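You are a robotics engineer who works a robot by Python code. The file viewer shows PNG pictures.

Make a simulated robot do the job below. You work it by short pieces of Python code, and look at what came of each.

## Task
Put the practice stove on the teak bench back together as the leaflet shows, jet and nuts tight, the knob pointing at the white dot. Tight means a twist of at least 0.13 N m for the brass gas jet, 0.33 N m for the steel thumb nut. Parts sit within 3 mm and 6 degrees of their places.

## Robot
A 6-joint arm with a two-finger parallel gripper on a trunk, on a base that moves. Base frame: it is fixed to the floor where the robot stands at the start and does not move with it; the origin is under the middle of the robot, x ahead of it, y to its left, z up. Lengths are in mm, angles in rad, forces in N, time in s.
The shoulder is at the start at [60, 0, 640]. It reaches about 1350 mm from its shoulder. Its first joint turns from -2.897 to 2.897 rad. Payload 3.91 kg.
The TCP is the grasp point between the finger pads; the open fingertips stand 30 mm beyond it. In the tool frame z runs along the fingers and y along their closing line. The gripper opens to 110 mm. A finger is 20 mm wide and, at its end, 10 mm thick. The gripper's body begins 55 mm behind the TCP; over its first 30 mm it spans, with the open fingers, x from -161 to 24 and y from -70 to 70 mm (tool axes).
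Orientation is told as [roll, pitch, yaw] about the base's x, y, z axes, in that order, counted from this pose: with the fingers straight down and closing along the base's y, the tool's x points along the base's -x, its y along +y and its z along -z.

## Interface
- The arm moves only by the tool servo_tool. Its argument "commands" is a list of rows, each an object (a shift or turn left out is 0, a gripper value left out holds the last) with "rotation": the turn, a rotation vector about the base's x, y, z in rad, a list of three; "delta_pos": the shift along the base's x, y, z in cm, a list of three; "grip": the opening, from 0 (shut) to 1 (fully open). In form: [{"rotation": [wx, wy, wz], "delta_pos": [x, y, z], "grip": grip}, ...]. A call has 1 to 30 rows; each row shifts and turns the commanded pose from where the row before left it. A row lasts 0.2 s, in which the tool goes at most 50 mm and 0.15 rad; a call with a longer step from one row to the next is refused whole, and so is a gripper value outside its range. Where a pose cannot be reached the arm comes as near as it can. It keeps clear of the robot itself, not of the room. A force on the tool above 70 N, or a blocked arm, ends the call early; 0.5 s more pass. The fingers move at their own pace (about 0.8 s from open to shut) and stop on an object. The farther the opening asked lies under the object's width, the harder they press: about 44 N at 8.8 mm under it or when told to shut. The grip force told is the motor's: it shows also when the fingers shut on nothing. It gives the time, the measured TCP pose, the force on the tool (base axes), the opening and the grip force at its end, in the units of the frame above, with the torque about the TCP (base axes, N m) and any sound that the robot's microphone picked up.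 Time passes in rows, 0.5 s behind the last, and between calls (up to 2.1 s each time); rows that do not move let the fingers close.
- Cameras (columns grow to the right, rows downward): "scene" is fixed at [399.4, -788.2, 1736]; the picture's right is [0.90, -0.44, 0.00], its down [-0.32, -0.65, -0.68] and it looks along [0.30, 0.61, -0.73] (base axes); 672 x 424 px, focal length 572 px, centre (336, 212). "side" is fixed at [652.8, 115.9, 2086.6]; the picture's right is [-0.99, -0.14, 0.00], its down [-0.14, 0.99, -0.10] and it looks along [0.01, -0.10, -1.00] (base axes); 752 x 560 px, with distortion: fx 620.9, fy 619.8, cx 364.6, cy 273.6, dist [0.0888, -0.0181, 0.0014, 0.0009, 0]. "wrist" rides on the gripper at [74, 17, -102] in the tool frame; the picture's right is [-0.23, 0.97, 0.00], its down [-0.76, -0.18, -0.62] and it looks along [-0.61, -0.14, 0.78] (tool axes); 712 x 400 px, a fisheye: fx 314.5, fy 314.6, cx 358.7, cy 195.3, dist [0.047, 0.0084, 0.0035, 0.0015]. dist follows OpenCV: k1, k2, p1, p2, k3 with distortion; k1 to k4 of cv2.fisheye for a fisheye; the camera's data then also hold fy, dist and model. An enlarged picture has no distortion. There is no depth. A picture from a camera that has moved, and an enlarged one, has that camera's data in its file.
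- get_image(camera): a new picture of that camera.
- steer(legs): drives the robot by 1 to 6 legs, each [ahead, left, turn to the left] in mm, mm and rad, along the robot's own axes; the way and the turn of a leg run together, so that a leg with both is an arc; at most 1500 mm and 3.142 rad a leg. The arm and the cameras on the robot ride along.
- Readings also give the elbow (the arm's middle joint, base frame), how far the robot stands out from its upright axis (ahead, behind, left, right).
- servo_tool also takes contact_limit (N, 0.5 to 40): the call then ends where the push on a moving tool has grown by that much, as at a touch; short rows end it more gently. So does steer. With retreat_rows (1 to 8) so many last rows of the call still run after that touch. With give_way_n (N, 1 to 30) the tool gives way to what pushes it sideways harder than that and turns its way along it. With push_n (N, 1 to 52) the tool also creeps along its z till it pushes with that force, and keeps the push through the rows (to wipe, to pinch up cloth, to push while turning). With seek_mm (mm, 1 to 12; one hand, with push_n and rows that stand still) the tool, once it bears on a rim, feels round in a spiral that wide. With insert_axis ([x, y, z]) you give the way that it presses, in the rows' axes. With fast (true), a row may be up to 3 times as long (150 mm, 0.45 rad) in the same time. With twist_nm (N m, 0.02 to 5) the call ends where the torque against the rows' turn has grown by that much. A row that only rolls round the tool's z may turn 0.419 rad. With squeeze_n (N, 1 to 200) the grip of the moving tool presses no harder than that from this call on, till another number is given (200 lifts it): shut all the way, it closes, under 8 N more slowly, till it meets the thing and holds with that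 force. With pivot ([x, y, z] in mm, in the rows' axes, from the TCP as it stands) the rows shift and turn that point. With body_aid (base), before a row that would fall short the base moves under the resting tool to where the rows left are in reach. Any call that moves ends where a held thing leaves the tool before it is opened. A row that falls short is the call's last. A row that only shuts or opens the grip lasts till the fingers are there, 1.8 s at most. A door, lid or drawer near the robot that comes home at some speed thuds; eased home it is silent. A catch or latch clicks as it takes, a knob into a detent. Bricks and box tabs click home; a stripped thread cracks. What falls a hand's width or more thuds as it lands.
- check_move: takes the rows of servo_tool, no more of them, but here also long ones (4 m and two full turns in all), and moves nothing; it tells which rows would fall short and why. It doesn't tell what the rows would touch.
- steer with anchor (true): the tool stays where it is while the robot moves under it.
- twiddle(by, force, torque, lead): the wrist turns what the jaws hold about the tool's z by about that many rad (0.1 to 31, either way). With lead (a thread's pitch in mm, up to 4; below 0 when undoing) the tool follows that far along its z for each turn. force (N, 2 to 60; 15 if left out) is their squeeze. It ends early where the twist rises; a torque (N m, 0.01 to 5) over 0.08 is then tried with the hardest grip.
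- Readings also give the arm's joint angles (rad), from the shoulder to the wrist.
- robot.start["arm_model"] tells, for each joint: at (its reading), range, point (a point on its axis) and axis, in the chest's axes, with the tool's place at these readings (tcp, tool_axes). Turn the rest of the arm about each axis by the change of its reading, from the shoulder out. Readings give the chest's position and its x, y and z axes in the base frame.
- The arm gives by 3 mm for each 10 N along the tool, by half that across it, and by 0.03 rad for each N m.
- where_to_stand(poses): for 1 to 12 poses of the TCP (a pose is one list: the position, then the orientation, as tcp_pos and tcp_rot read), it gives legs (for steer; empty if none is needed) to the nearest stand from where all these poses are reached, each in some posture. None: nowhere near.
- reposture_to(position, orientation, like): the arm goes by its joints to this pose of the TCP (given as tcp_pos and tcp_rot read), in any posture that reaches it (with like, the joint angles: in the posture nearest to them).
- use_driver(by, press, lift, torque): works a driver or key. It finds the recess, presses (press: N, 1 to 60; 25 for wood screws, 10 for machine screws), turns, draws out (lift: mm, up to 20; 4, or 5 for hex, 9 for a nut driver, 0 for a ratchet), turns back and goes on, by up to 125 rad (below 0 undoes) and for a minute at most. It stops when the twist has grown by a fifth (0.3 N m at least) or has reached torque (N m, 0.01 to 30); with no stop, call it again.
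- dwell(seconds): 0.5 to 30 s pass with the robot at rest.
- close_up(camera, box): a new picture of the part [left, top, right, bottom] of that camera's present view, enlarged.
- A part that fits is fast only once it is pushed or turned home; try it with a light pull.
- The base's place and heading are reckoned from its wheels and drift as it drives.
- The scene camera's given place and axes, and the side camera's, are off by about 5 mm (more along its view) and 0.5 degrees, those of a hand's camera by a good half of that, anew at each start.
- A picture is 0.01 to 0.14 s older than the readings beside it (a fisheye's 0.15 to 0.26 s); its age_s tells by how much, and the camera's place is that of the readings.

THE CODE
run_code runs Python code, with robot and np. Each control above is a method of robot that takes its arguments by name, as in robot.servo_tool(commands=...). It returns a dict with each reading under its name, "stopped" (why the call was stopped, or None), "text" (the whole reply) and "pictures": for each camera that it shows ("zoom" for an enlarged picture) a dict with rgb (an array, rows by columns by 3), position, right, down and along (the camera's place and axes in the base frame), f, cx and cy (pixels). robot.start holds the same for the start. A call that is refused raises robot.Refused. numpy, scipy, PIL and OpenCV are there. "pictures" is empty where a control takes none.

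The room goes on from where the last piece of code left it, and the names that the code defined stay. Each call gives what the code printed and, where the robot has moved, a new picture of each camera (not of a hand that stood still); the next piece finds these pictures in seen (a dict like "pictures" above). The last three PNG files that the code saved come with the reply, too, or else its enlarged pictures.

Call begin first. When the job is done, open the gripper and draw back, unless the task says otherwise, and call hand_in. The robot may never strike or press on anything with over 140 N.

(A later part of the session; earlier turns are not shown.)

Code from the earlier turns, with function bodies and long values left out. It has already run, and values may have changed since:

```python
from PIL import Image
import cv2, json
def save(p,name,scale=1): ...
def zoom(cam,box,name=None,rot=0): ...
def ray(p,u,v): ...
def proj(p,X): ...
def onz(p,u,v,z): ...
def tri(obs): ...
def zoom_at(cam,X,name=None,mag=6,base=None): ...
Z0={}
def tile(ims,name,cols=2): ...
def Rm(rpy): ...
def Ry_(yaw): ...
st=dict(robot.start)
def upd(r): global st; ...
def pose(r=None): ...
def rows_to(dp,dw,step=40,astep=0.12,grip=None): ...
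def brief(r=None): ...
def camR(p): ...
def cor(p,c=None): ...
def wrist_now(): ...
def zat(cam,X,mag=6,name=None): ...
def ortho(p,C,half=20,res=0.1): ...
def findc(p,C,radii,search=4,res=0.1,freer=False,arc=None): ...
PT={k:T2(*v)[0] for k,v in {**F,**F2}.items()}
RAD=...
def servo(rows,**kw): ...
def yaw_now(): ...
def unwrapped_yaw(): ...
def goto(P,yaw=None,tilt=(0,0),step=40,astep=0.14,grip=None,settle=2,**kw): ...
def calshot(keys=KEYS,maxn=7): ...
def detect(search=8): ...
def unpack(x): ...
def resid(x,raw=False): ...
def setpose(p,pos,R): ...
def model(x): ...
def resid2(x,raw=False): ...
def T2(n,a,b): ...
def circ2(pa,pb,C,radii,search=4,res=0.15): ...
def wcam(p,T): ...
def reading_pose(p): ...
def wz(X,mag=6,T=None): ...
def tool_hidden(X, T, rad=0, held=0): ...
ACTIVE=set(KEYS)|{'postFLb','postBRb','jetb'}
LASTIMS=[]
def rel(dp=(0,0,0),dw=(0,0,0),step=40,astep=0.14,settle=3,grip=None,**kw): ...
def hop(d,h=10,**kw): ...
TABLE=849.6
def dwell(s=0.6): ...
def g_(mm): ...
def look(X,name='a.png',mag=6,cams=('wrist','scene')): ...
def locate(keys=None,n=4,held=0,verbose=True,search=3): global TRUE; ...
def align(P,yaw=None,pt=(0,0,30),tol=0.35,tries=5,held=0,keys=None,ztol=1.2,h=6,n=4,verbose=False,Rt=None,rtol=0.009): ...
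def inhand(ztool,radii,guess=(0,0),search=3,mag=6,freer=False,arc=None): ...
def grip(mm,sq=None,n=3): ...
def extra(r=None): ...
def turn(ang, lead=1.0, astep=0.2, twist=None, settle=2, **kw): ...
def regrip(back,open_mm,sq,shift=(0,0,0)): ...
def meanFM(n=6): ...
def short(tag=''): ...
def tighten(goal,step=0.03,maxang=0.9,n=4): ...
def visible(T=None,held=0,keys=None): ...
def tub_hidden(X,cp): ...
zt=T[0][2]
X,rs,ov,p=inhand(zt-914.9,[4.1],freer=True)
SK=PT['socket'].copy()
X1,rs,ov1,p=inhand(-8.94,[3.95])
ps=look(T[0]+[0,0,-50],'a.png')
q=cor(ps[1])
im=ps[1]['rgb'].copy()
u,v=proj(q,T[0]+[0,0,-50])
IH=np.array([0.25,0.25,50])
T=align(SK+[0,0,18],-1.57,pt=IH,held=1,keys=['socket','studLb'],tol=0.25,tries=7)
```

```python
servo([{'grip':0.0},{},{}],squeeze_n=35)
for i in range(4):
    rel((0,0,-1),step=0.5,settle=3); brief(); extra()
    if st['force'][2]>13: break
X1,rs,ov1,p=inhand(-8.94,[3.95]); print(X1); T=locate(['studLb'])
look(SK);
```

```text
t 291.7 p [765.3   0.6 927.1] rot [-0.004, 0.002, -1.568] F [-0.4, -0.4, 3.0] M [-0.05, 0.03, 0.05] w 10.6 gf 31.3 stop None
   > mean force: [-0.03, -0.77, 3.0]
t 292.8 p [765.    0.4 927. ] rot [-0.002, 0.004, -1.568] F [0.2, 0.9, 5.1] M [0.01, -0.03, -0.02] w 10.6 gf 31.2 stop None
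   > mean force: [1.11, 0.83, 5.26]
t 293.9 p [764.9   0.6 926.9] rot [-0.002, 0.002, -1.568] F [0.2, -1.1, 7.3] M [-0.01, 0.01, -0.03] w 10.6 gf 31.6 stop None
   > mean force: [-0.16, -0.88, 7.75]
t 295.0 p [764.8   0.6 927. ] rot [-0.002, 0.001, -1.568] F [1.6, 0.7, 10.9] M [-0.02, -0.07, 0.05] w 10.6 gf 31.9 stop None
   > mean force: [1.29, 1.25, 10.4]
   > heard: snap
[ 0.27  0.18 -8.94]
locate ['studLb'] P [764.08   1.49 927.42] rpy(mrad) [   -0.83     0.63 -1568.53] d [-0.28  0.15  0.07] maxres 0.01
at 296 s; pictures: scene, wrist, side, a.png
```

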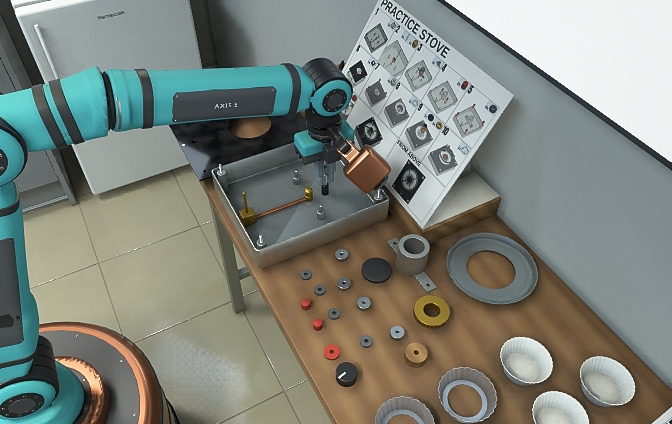

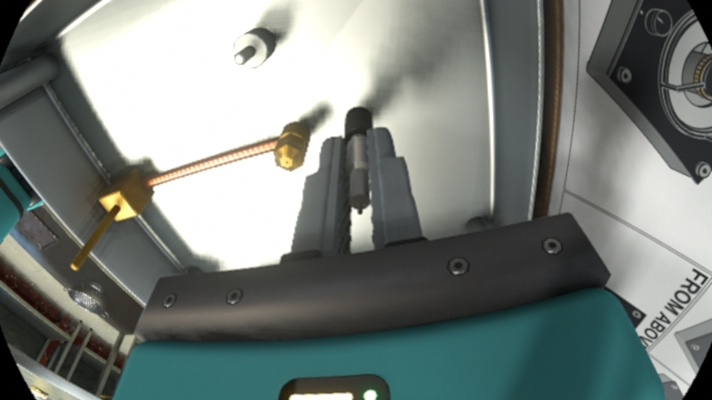

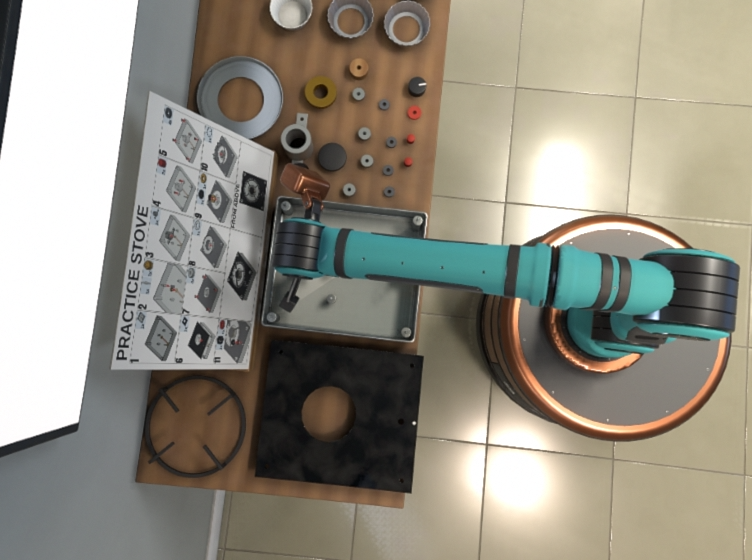

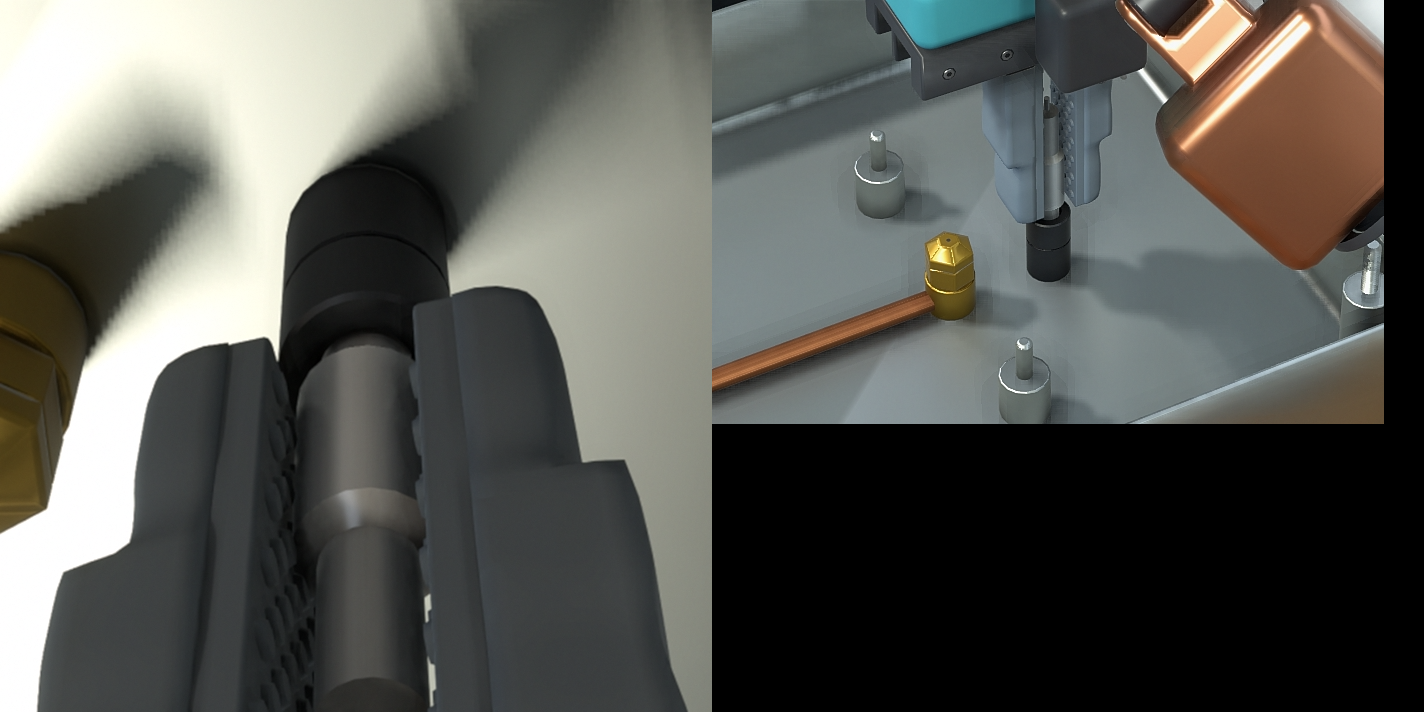

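```python
def upd(r):
    global st
    st=r
    for l in r['text'].split('\n'):
        if l.startswith('heard'): print('  ***',l,'at t',r['clock'])
    return r
def mf():
    for l in st['text'].split('\n'):
        if l.startswith('mean force'): return np.array(json.loads(l.split(':',1)[1]))
    return np.array(st['force'])
rel((0,0,3.5),step=1); print(mf(),st['tcp_pos'])
for i in range(4):
    rel((0,0,0.8),step=0.4); print(mf(),st['tcp_pos'])
    if mf()[2]<-2.2: break
Image.new('RGB',(8,8)).save('x.png')
```

```text
[1.33 0.71 2.14] [765.0, 0.5, 927.4]
[2.06 1.3  1.59] [765.0, 0.5, 927.4]
[ 1.54  1.83 -1.77] [765.0, 0.4, 927.4]
[-0.15 -0.02 -4.91] [765.1, 0.6, 927.4]
at 300 s; pictures: scene, wrist, side, x.png
```

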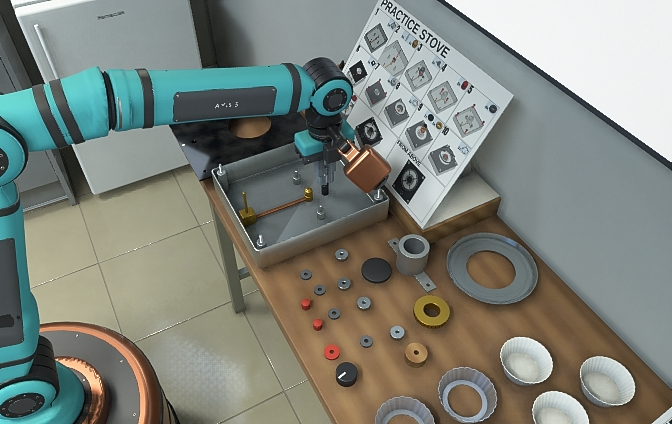

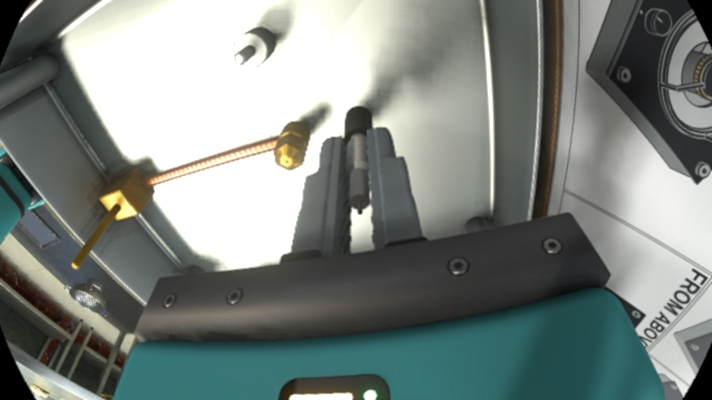

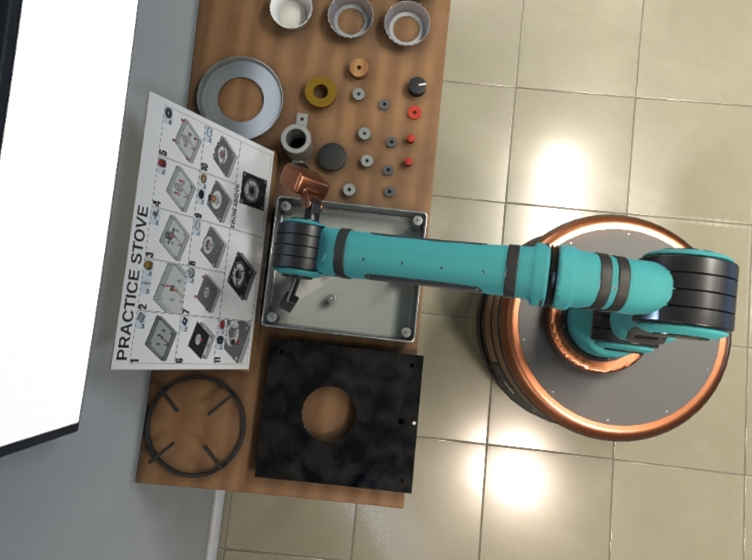

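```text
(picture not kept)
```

```python
rel((0,0,-1.5),step=1); servo([{'grip':g_(30)},{},{}]); rel((0,0,90),step=20); ACTIVE.discard('socket')
CU=PT['cuptop'].copy()
goto([720,-130,1040],-1.57); goto([700,-200,1040],2.6,astep=0.148); goto([CU[0]-20,CU[1],1030],2.6,grip=g_(76)); goto([CU[0],CU[1],955],2.6)
print(visible())
T=align([CU[0],CU[1],920],2.6,tol=0.5,verbose=True,tries=3)
tile(LASTIMS,'b.png',4)
```

```text
['cuptop', 'wingR', 'n4', 'w4']
locate ['cuptop', 'wingR', 'n4', 'w4'] P [ 833.81 -239.17  954.22] rpy(mrad) [  -1.12    3.97 2599.64] d [ 0.11 -0.04  0.3 ] maxres 0.31
  align err [ 0.6   0.3  -4.22] rot [1.08 3.98 0.36]
locate ['cuptop', 'wingR', 'n4', 'w4'] P [ 834.7  -238.99  951.3 ] rpy(mrad) [  -1.96    3.39 2599.27] d [-0.08  0.11  0.1 ] maxres 0.35
  align err [-0.29  0.09 -1.3 ] rot [0.07 3.91 0.72]
locate ['cuptop', 'wingR', 'n4', 'w4'] P [ 834.89 -238.11  950.43] rpy(mrad) [  -0.79    2.56 2599.7 ] d [-0.29  0.4   0.44] maxres 0.43
  align err [-0.45 -0.77 -0.43] rot [0.65 2.6  0.3 ]
  align: not within tolerance
at 320 s; pictures: scene, wrist, side, b.png
```

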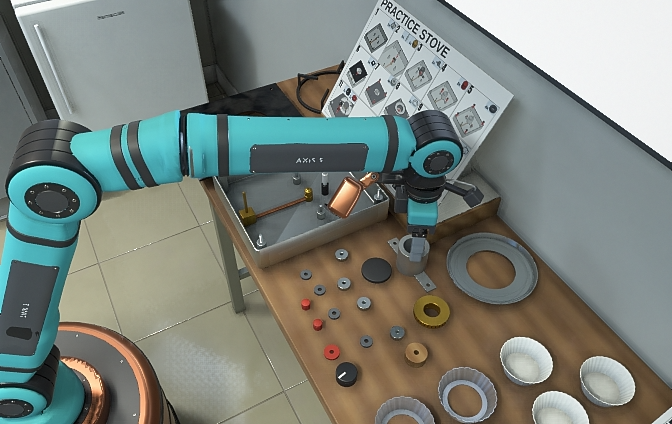

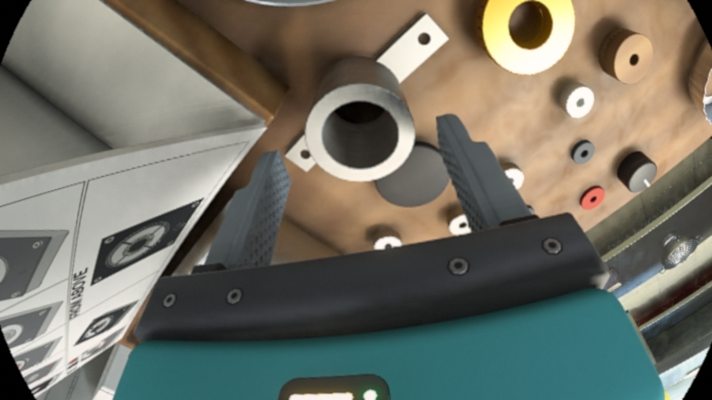

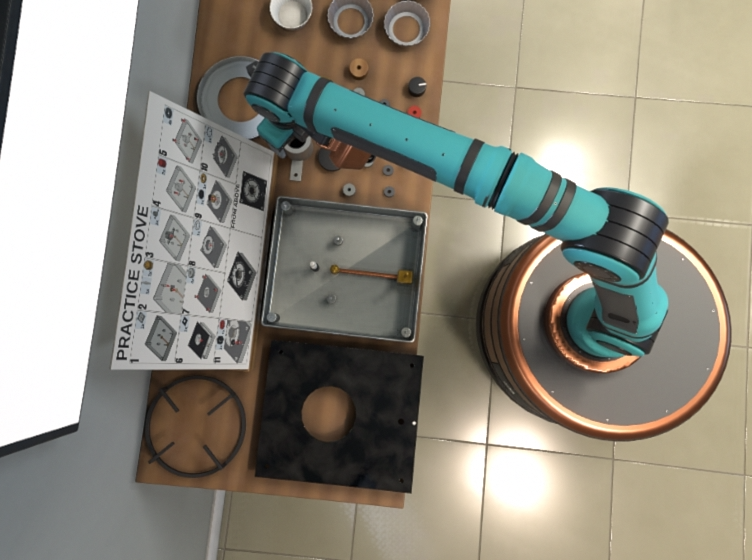

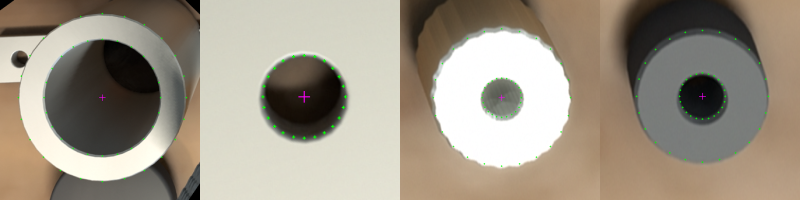

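```python
rel((0.2,0.4,882-920.4),step=5,contact_limit=5); brief()
T=locate(['cuptop','wingR']); ACTIVE-={'cuptop','wingR'}
ct=T[1].T@(PT['cuptop']-T[0]); wr=T[1].T@(PT['wingR']-T[0]); print(ct,wr)
grip(0,40,n=4); brief()
rel((0,0,15),step=3); rel((0,0,25),step=10); dwell(); print(mf())
Xc,rs,ov1,p=inhand(ct[2],[28.8,20],guess=ct[:2],mag=2.2); print(Xc)
Xw,rs,ov2,p=inhand(wr[2],[3.9],guess=wr[:2]); print(Xw, np.linalg.norm((Xw-Xc)[:2]))
tile([ov1,ov2],'a.png')
```

```text
t 322.7 p [ 834.8 -236.8  911.3] rot [0.0, 0.003, 2.599] F [-1.2, 0.0, 0.2] M [0.02, -0.02, -0.01] w 75.9 gf 0.0 stop None
locate ['cuptop', 'wingR'] P [ 835.2  -237.55  912.16] rpy(mrad) [  -0.86    2.99 2601.35] d [ 0.83 -0.17  1.18] maxres 0.12
[0.1  1.51 5.34] [31.9  50.   58.95]
t 324.7 p [ 834.5 -236.6  911.5] rot [-0.002, 0.003, 2.6] F [-0.6, 1.3, 2.1] M [0.25, -0.02, 0.01] w 57.4 gf 44.4 stop None
[ 0.29 -0.31 -2.32]
[0.18 0.34 5.34]
[31.83 48.95 58.95] 58.003430809729025
at 328 s; pictures: scene, wrist, side, a.png
```

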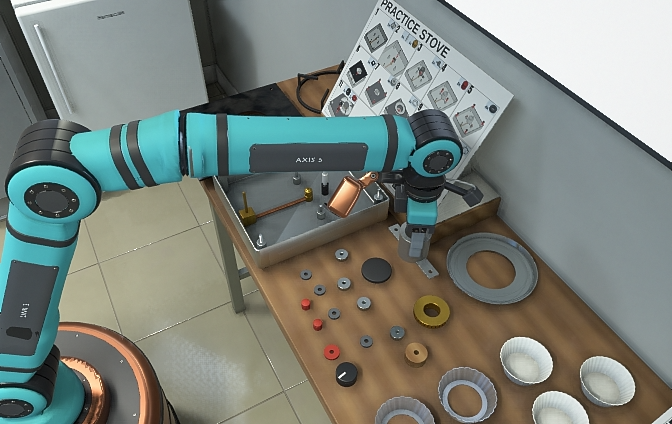

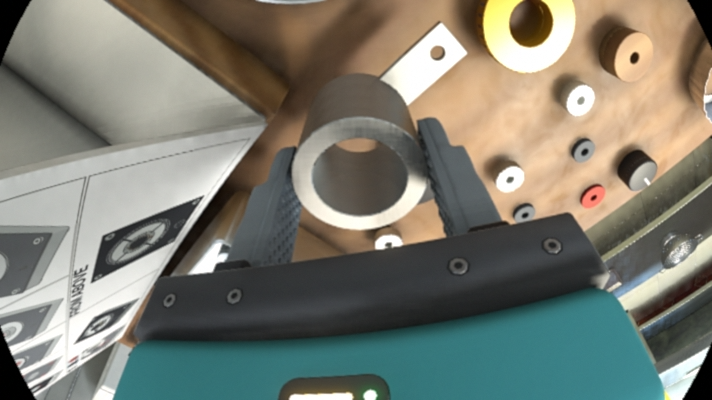

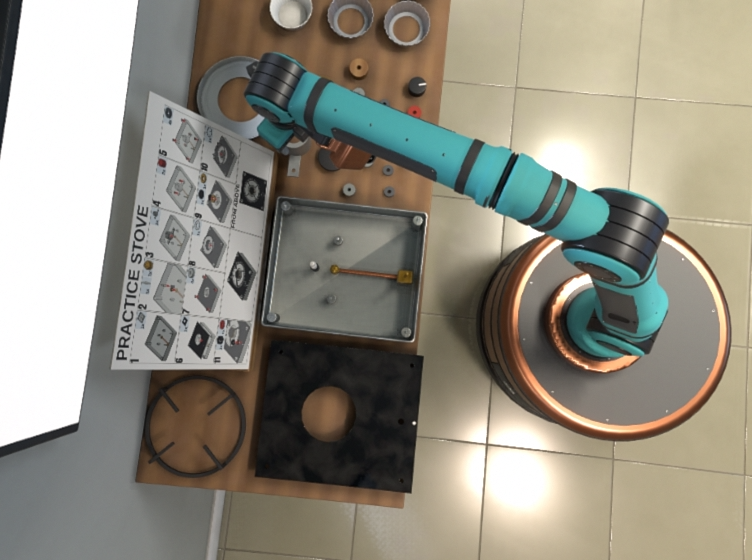

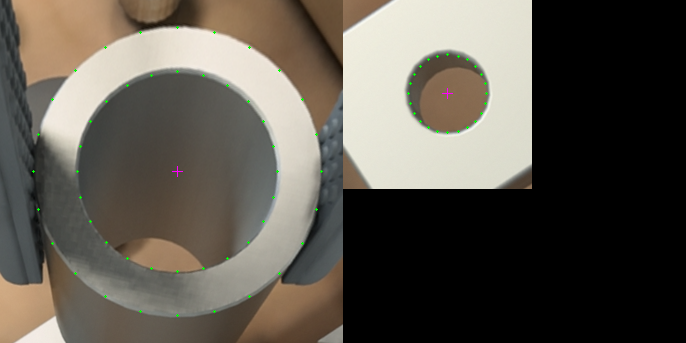

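```python
CH=np.array([Xc[0],Xc[1],62.6]); CT=(PT['studRb']+PT['studLb'])/2; print(CT)
dv=PT['studRb']-PT['studLb']; YC=np.arctan2(dv[1],dv[0])+2*np.pi-np.pi+np.arctan2(Xw[1]-Xc[1],Xw[0]-Xc[0]); print(YC)
rel((0,0,85)); goto([CT[0],CT[1],1037],YC,step=30); goto([CT[0],CT[1],1015],YC)
print(visible(held=1))
T=align([CT[0],CT[1],951],YC,pt=CH,held=1,tol=0.6,tries=3,verbose=True,keys=[k for k in visible(held=1) if k.startswith('post') or k[0] in 'nw'][:4]); tile(LASTIMS,'b.png',4)
rel((0,0,-49),step=4,contact_limit=4); brief(); dwell()
print(visible(held=1)); look(PT['studR']);
```

```text
[725.21   0.47 878.38]
2.5931057184786637
['studRb', 'postBLb', 'postFRb', 'w1']
locate ['postBLb', 'postFRb', 'w1'] P [ 724.62    0.89 1014.42] rpy(mrad) [  -1.67   -5.9  2590.01] d [-0.26  0.37  0.13] maxres 0.07
  align err [ 0.86 -0.32 -0.82] rot [-4.51 -4.16  3.1 ]
locate ['postBLb', 'postFRb', 'w1'] P [ 725.25    0.33 1013.08] rpy(mrad) [  -1.72   -6.18 2589.54] d [ 0.01 -0.22  1.02] maxres 0.36
  align err [0.25 0.23 0.52] rot [-4.7  -4.37  3.57]
t 339.1 p [725.    0.2 963.7] rot [-0.002, -0.004, 2.587] F [-0.3, -0.1, -1.8] M [0.0, 0.01, 0.01] w 57.4 gf 43.7 stop None
['studRb', 'postBLb', 'w1']
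at 340 s; pictures: scene, wrist, side, b.png, a.png
```

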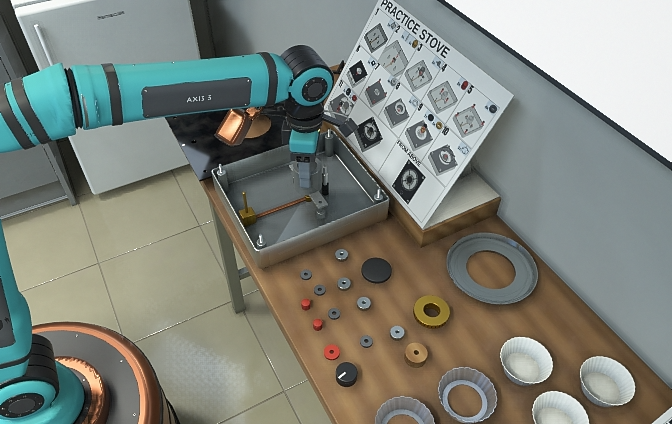

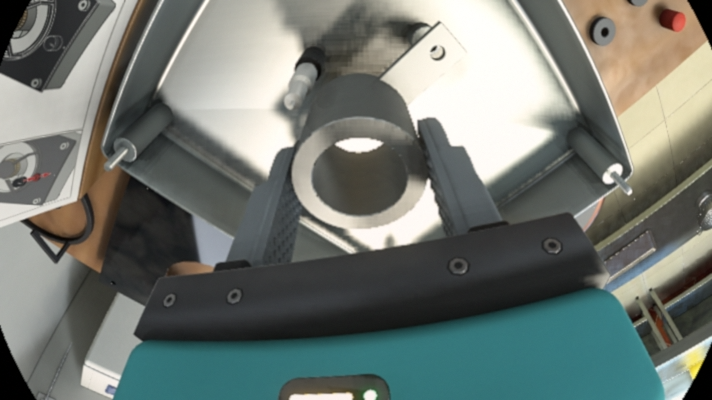

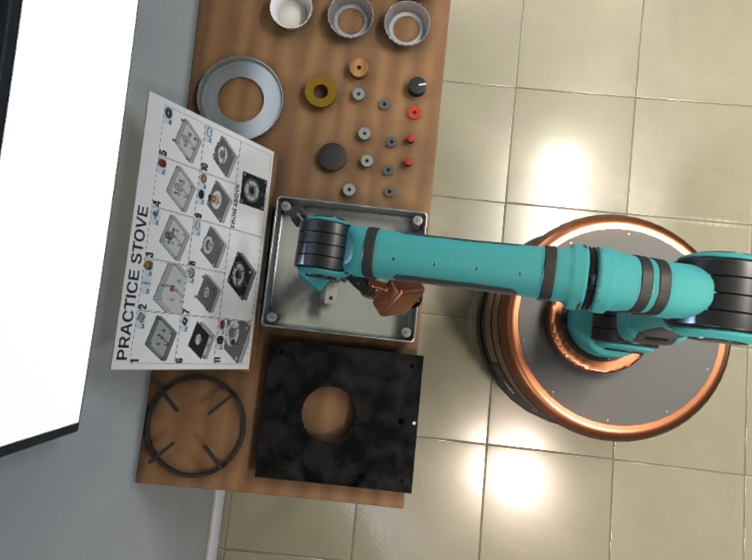

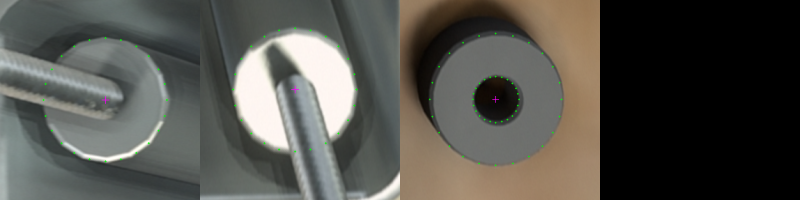

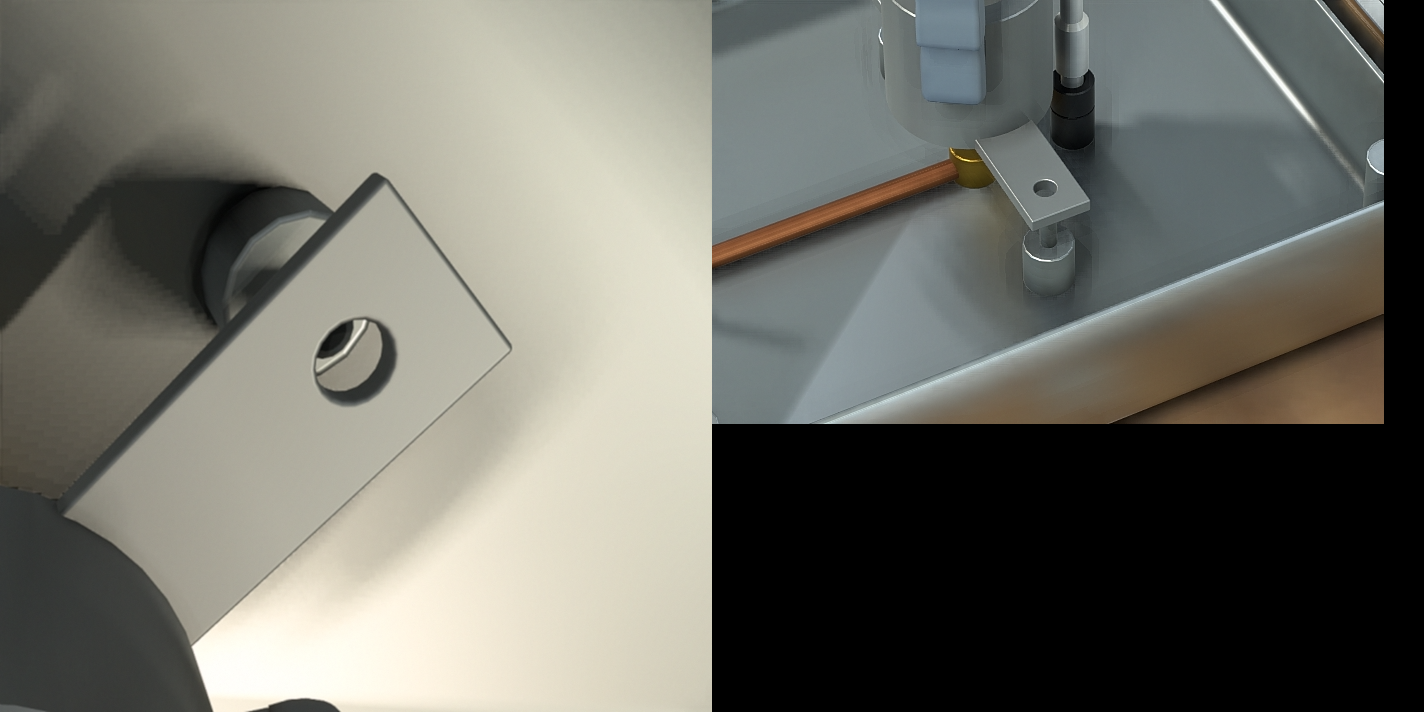

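```python
T=align([CT[0],CT[1],900],YC,pt=CH,held=1,tol=0.45,tries=4,verbose=True,keys=['postBLb','postFRb','w1'],h=4,ztol=2)
r=rel((0,0,-25),step=1,contact_limit=4); brief(); dwell(); print(mf(),'wing bottom',st['tcp_pos'][2]-62.6); look(PT['studR']);
```

```text
locate ['postBLb', 'postFRb', 'w1'] P [724.73   0.37 963.77] rpy(mrad) [  -2.06   -5.44 2589.5 ] d [-0.36  0.21  0.52] maxres 0.08
  align err [ 0.72  0.19 -1.17] rot [-4.6  -3.56  3.61]
locate ['postBLb', 'postFRb', 'w1'] P [725.14  -0.43 962.7 ] rpy(mrad) [  -2.39   -6.33 2589.69] d [-0.12 -0.27 -0.46] maxres 0.08
  align err [ 0.35  0.95 -0.1 ] rot [-5.34 -4.14  3.43]
locate ['postBLb', 'postFRb', 'w1'] P [726.02   0.92 962.57] rpy(mrad) [  -2.75   -6.44 2589.42] d [-0.09 -0.05 -0.66] maxres 0.12
  align err [-0.54 -0.43  0.03] rot [-5.71 -4.05  3.7 ]
locate ['postBLb', 'postFRb', 'w1'] P [725.17   0.28 962.97] rpy(mrad) [  -2.57   -5.49 2589.49] d [-0.49  0.18  0.26] maxres 0.15
  align err [ 0.26  0.26 -0.37] rot [-5.06 -3.34  3.63]
STOPPED: stopped in row 25: the force on the tool changed by as much as was asked; the commanded pose now lies on the row's line, as far along as the tool got
t 351.5 p [725.3   1.4 941.8] rot [0.003, -0.001, 2.588] F [-0.2, 0.5, -2.2] M [-0.1, 0.01, 0.02] w 57.4 gf 43.7 stop stopped in row 25: the force on the tool changed by as much as was asked; the commanded pose now lies on the row's line, as far along as the tool got
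[ 0.34  0.18 -2.23] wing bottom 879.1999999999999
at 352 s; pictures: scene, wrist, side, a.png
```

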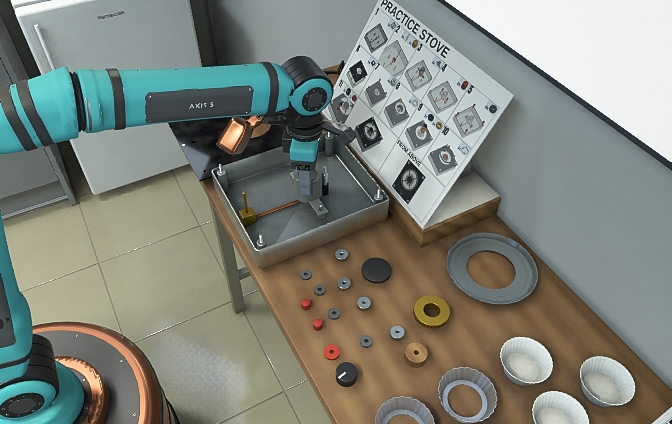

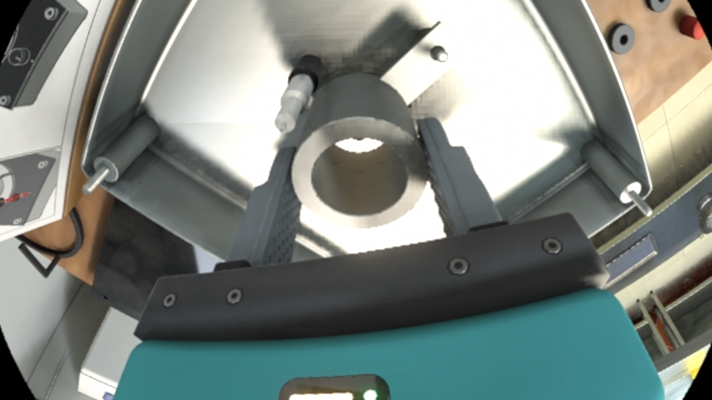

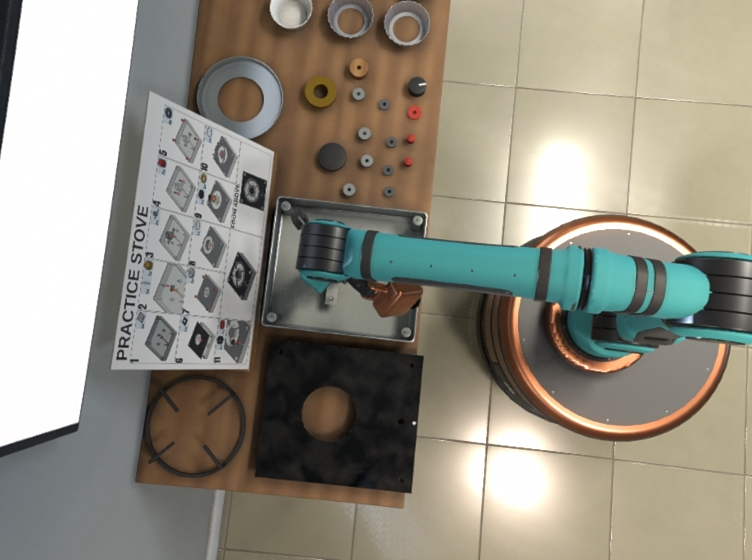

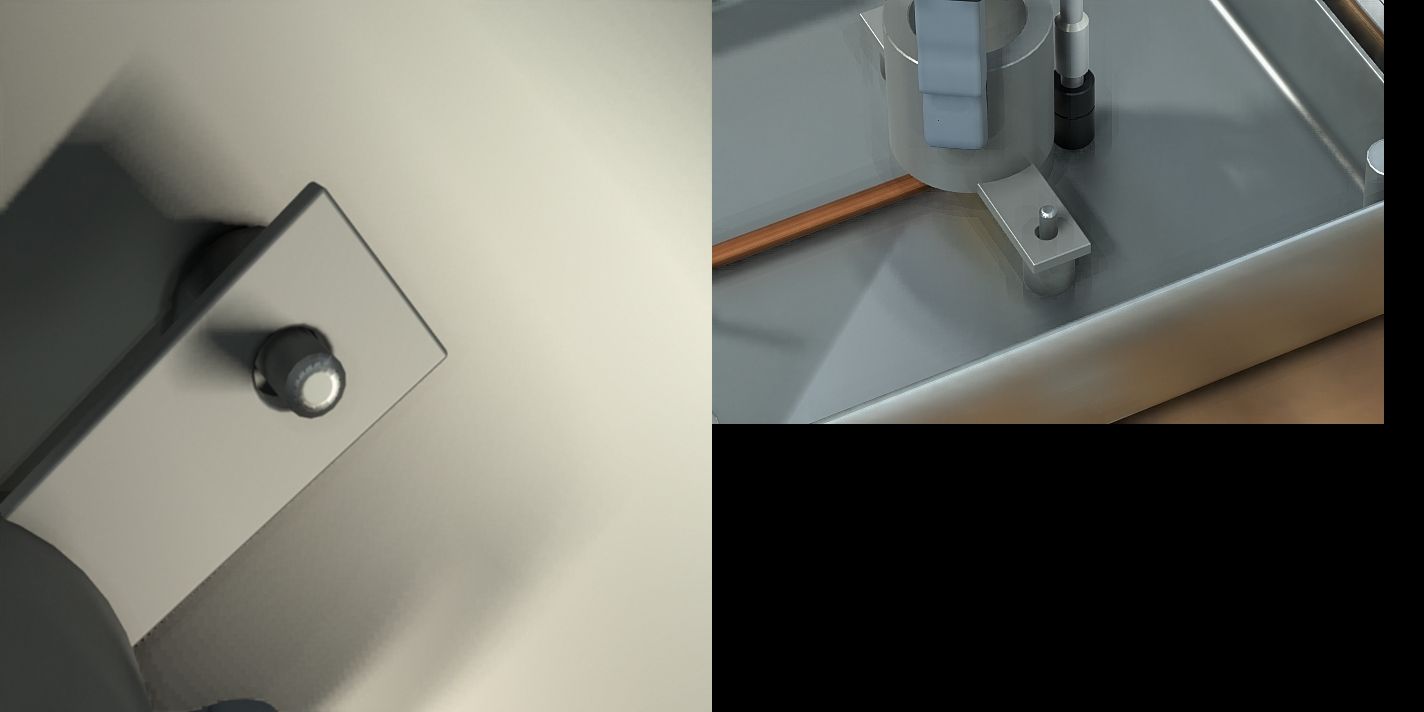

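```python
rel((0,0,-2),step=0.5); print(mf(),st['tcp_pos'])
servo([{'grip':g_(72)},{},{}]); rel((0,0,70),step=10); rel((0,0,30)); ACTIVE-={'studRb','studLb'}
def pick(key,yaw,open_mm,sq,tipz=None,keys=None,radii=None,hover=None,tol=0.5):
    C=PT[key]; radii=radii or RAD[key]; tipz=TABLE+2 if tipz is None else tipz
    hover=hover or C[2]+12
    goto([C[0],C[1],max(st['tcp_pos'][2],1000)],yaw,grip=g_(open_mm),astep=0.148); goto([C[0],C[1],hover+30],yaw)
    T=align([C[0],C[1],hover],yaw,tol=tol,tries=3,keys=keys,ztol=3); z=(T[0]+T[1]@[0,0,30])[2]
    r=rel((0,0,tipz-z),step=3,contact_limit=4)
    if r['stopped']: brief(); return None
    T=locate([key]+[k for k in visible() if k!=key][:2]); ct=T[1].T@(C-T[0]); print('in tool before grip',ct,'tip z',T[0][2]-30)
    ACTIVE.discard(key)
    grip(0,sq,n=4); print('w',st['width'],'gf',st['gripper_force'],st['force'])
    rel((0,0,12),step=3,settle=0); rel((0,0,25),step=12); dwell()
    X,rs,ov,p=inhand(ct[2],radii,guess=(ct[0],0.3),mag=6 if max(radii)<15 else 6*15/max(radii)*0.9); print('in hand',X,'w',st['width'])
    tile([p['rgb'],ov],'hand.png')
    return np.array([X[0],X[1],T[0][2]-TABLE]),X
RAD['c1']=RAD['c2']=[7.8]
for k in ('c1','c2'):
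    X,rs,e,im=circ2(Z0['A' if k=='c1' else 'B','side'],Z0['A' if k=='c1' else 'B','scene'],PT[k],[7.8]); print(k,X,rs,e,PT[k])
goto([700,-200,1040],1.57)
res=pick('c1',1.57,28,35)
```

```text
[-0.23 -0.39  3.07] [724.8, 1.4, 941.8]
c1 [ 610.89 -237.73  863.87] [7.85] 0.005037674985100881 [ 611.05 -237.42  863.9 ]
c2 [ 612.17 -285.81  863.66] [7.83] 0.029231369745080404 [ 612.42 -285.68  864.22]
  align err [ 0.5  -1.25  0.06] rot [-3.44  1.95 -0.22]
  align err [-0.25  0.22  0.18] rot [-3.75  1.63 -0.35]
locate ['c1', 'w3', 'n3'] P [ 611.   -238.11  881.85] rpy(mrad) [  -1.17   -3.4  1567.84] d [ 0.81 -0.54  0.12] maxres 0.16
in tool before grip [-0.63 -0.02 17.95] tip z 851.851017687905
w 15.0 gf 29.9 [0.8, 0.4, 0.4]
in hand [-0.28  0.12 17.95] w 15.0
at 375 s; pictures: scene, wrist, side, hand.png
```

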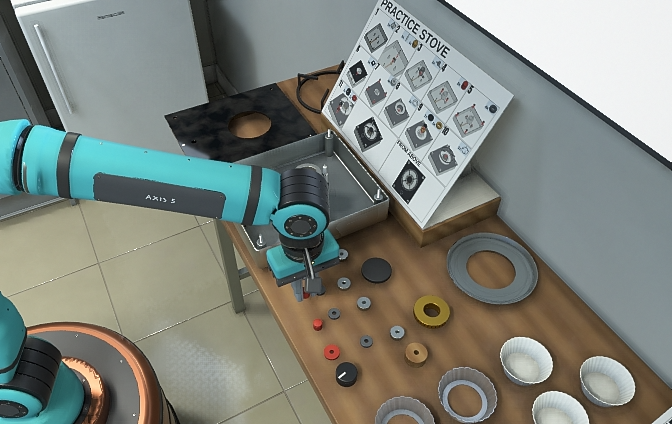

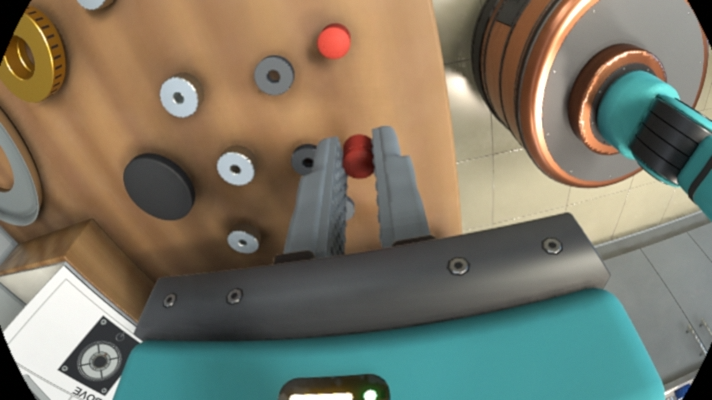

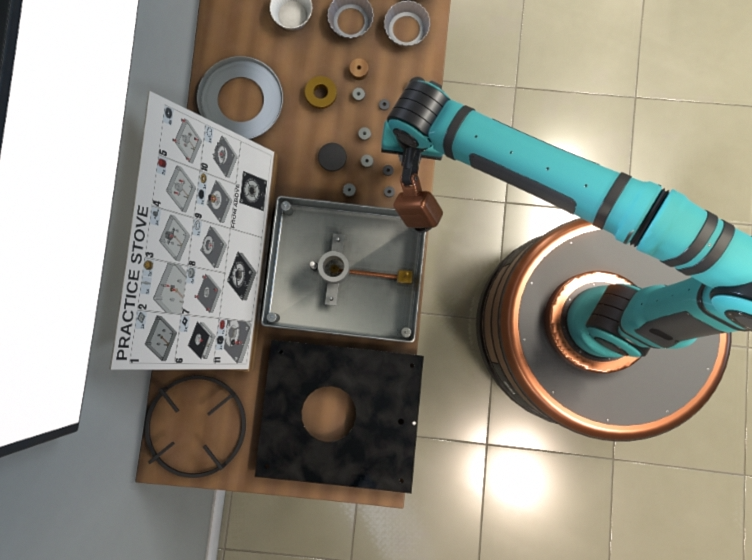

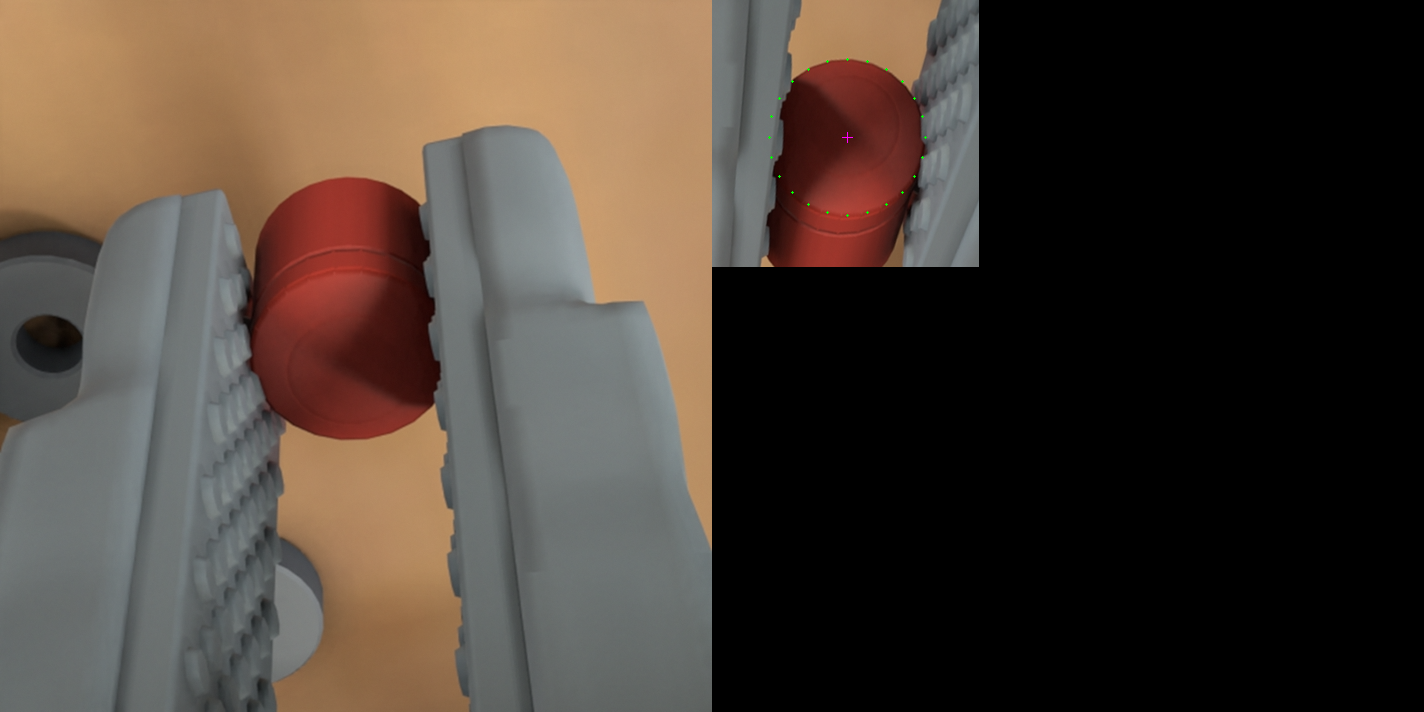

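```python
def over(X,yaw,H,gap=4,safe=1000,keys=None,tol=0.4,tries=5):
    p=st['tcp_pos']
    if p[2]<safe: rel((0,0,safe-p[2]),settle=0)
    goto([X[0],X[1],max(safe,st['tcp_pos'][2])],yaw,astep=0.148); goto([X[0],X[1],X[2]+gap+H[2]+8],yaw,step=25)
    if keys is None: print('visible',visible(held=1))
    T=align(np.array(X)+[0,0,gap],yaw,pt=H,held=1,tol=tol,tries=tries,keys=keys,h=4,ztol=1.5,verbose=True)
    tile(LASTIMS,'b.png',4)
    return T
H=res[0]; SR=np.array([726.87,-57.57,893.8]); SL=np.array([723.55,58.5,893.8])
T=over(SR,1.57,H)
r=rel((0,0,-18),step=1,contact_limit=4); dwell(); print(mf(),'cap bottom',st['tcp_pos'][2]-H[2]); look(SR);
```

```text
visible ['postBRb']
locate ['postBRb'] P [727.2  -58.67 938.8 ] rpy(mrad) [  -0.43    2.03 1570.88] d [-0.12  0.46 -0.03] maxres 0.01
  align err [-0.23  0.89 -8.75] rot [ 2.03  0.43 -0.88]
locate ['postBRb'] P [726.94 -57.88 930.92] rpy(mrad) [  -0.49    2.45 1569.61] d [ 0.51 -0.25  0.41] maxres 0.01
  align err [ 0.03  0.11 -0.87] rot [2.45 0.49 0.39]
STOPPED: stopped in row 18: the force on the tool changed by as much as was asked; the commanded pose now lies on the row's line, as far along as the tool got
[-0.15 -0.98  1.13] cap bottom 884.948982312095
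at 387 s; pictures: scene, wrist, side, b.png, a.png
```

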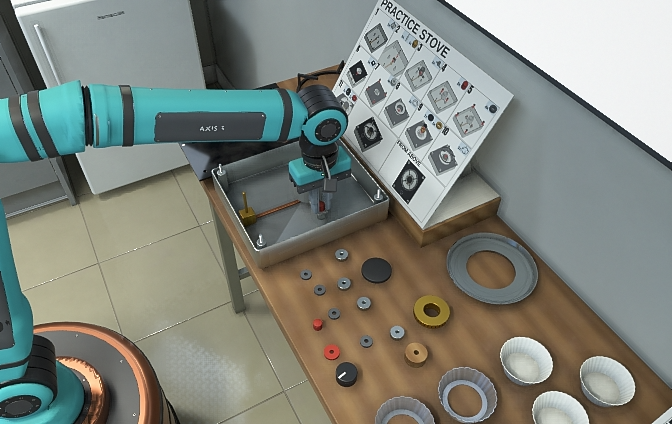

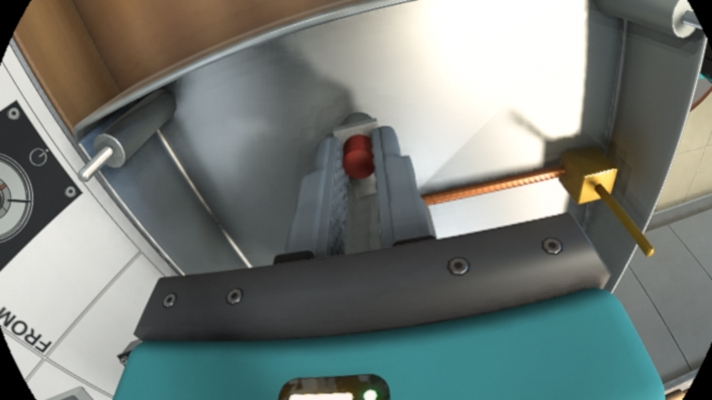

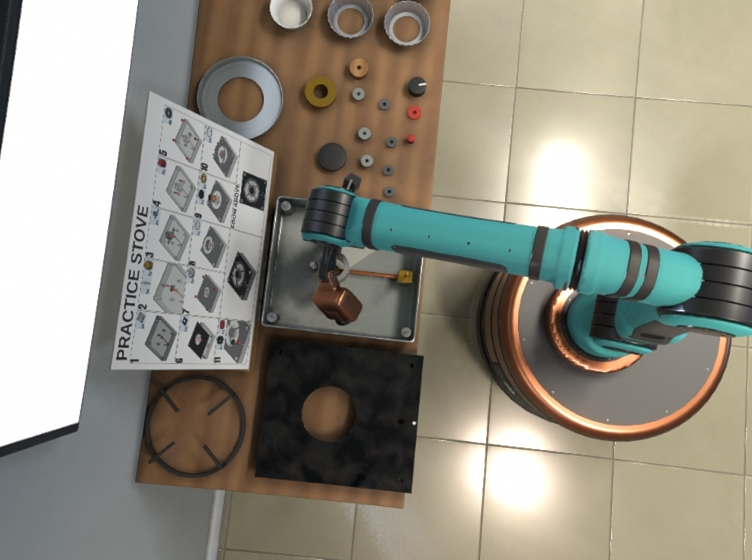

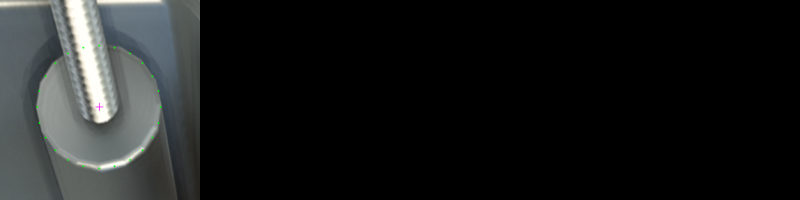

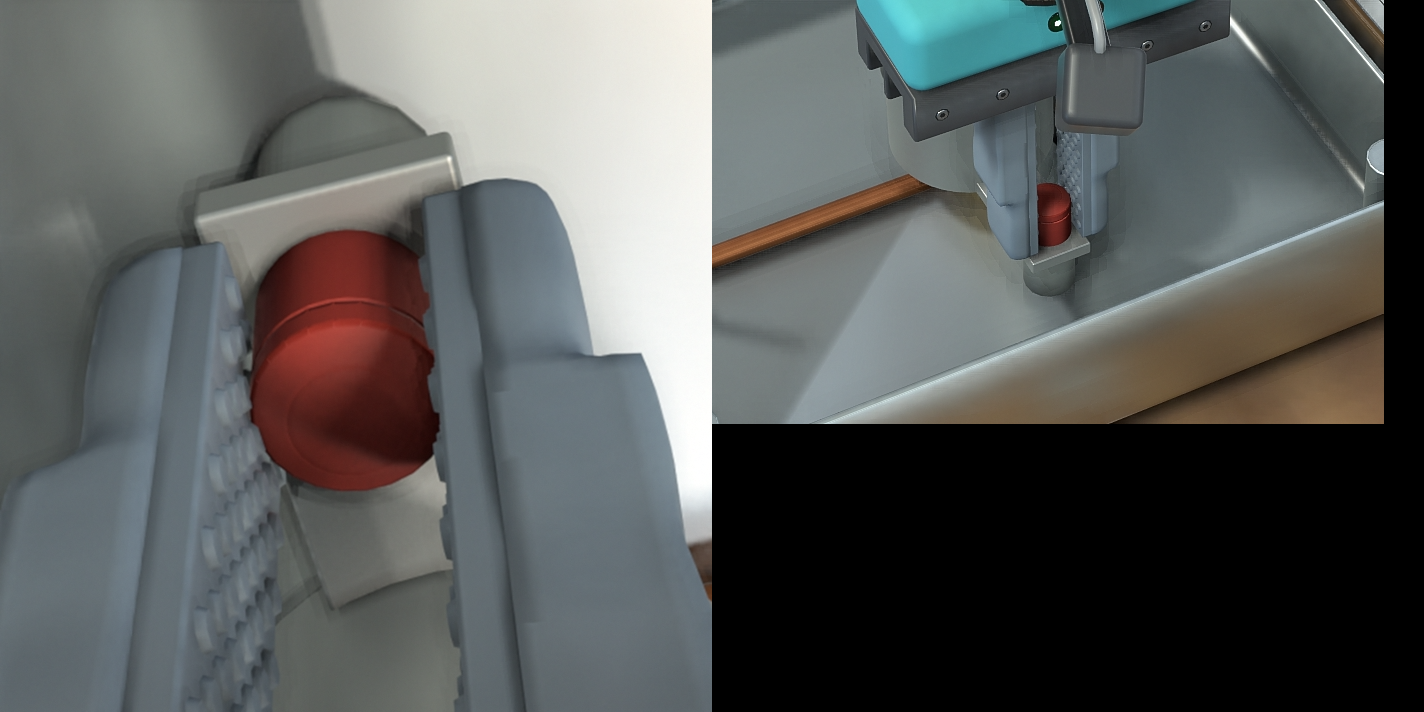

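```python
def press(fmax=22,step=1.0,after=1):
    snapped=False; d=0
    for i in range(14):
        rel((0,0,-step),step=step/2); d+=step; f=mf(); print('  press',f,'z',st['tcp_pos'][2])
        if 'heard' in st['text']: snapped=True; break
        if f[2]>fmax: break
    return snapped
def pulltest(lim=2.5):
    f=mf()[2]; rel((0,0,max(0,f*0.3-0.3)),step=1); z0=st['tcp_pos'][2]; ok=False
    for i in range(5):
        rel((0,0,0.7),step=0.35); f=mf(); print('  pull',f,'z',st['tcp_pos'][2])
        if f[2]<-lim: ok=True; break
    rel((0,0,-1.0 if ok else -3),step=0.5); return ok
sn=press(); print(sn)
if sn: print('holds',pulltest())
print(inhand(17.95,[7.8])[0],'cap bottom',st['tcp_pos'][2]-H[2]); look(SR);
```

```text
press [ 0.03 -1.07  3.27] z 917.2
  press [ 0.43 -0.76  5.61] z 917.2
  press [ 0.24 -0.61  8.02] z 917.2
  *** heard: snap at t 391.6
  press [-0.15 -1.49 10.08] z 917.2
True
  pull [-0.03 -1.88  3.65] z 917.4
  pull [-0.16 -1.38  1.84] z 917.4
  pull [-0.03 -1.25  0.8 ] z 917.4
  pull [-0.22 -1.48 -1.87] z 917.4
  pull [-0.23 -1.46 -2.59] z 917.4
holds True
[-0.2   0.05 17.95] cap bottom 885.148982312095
at 400 s; pictures: scene, wrist, side, a.png
```

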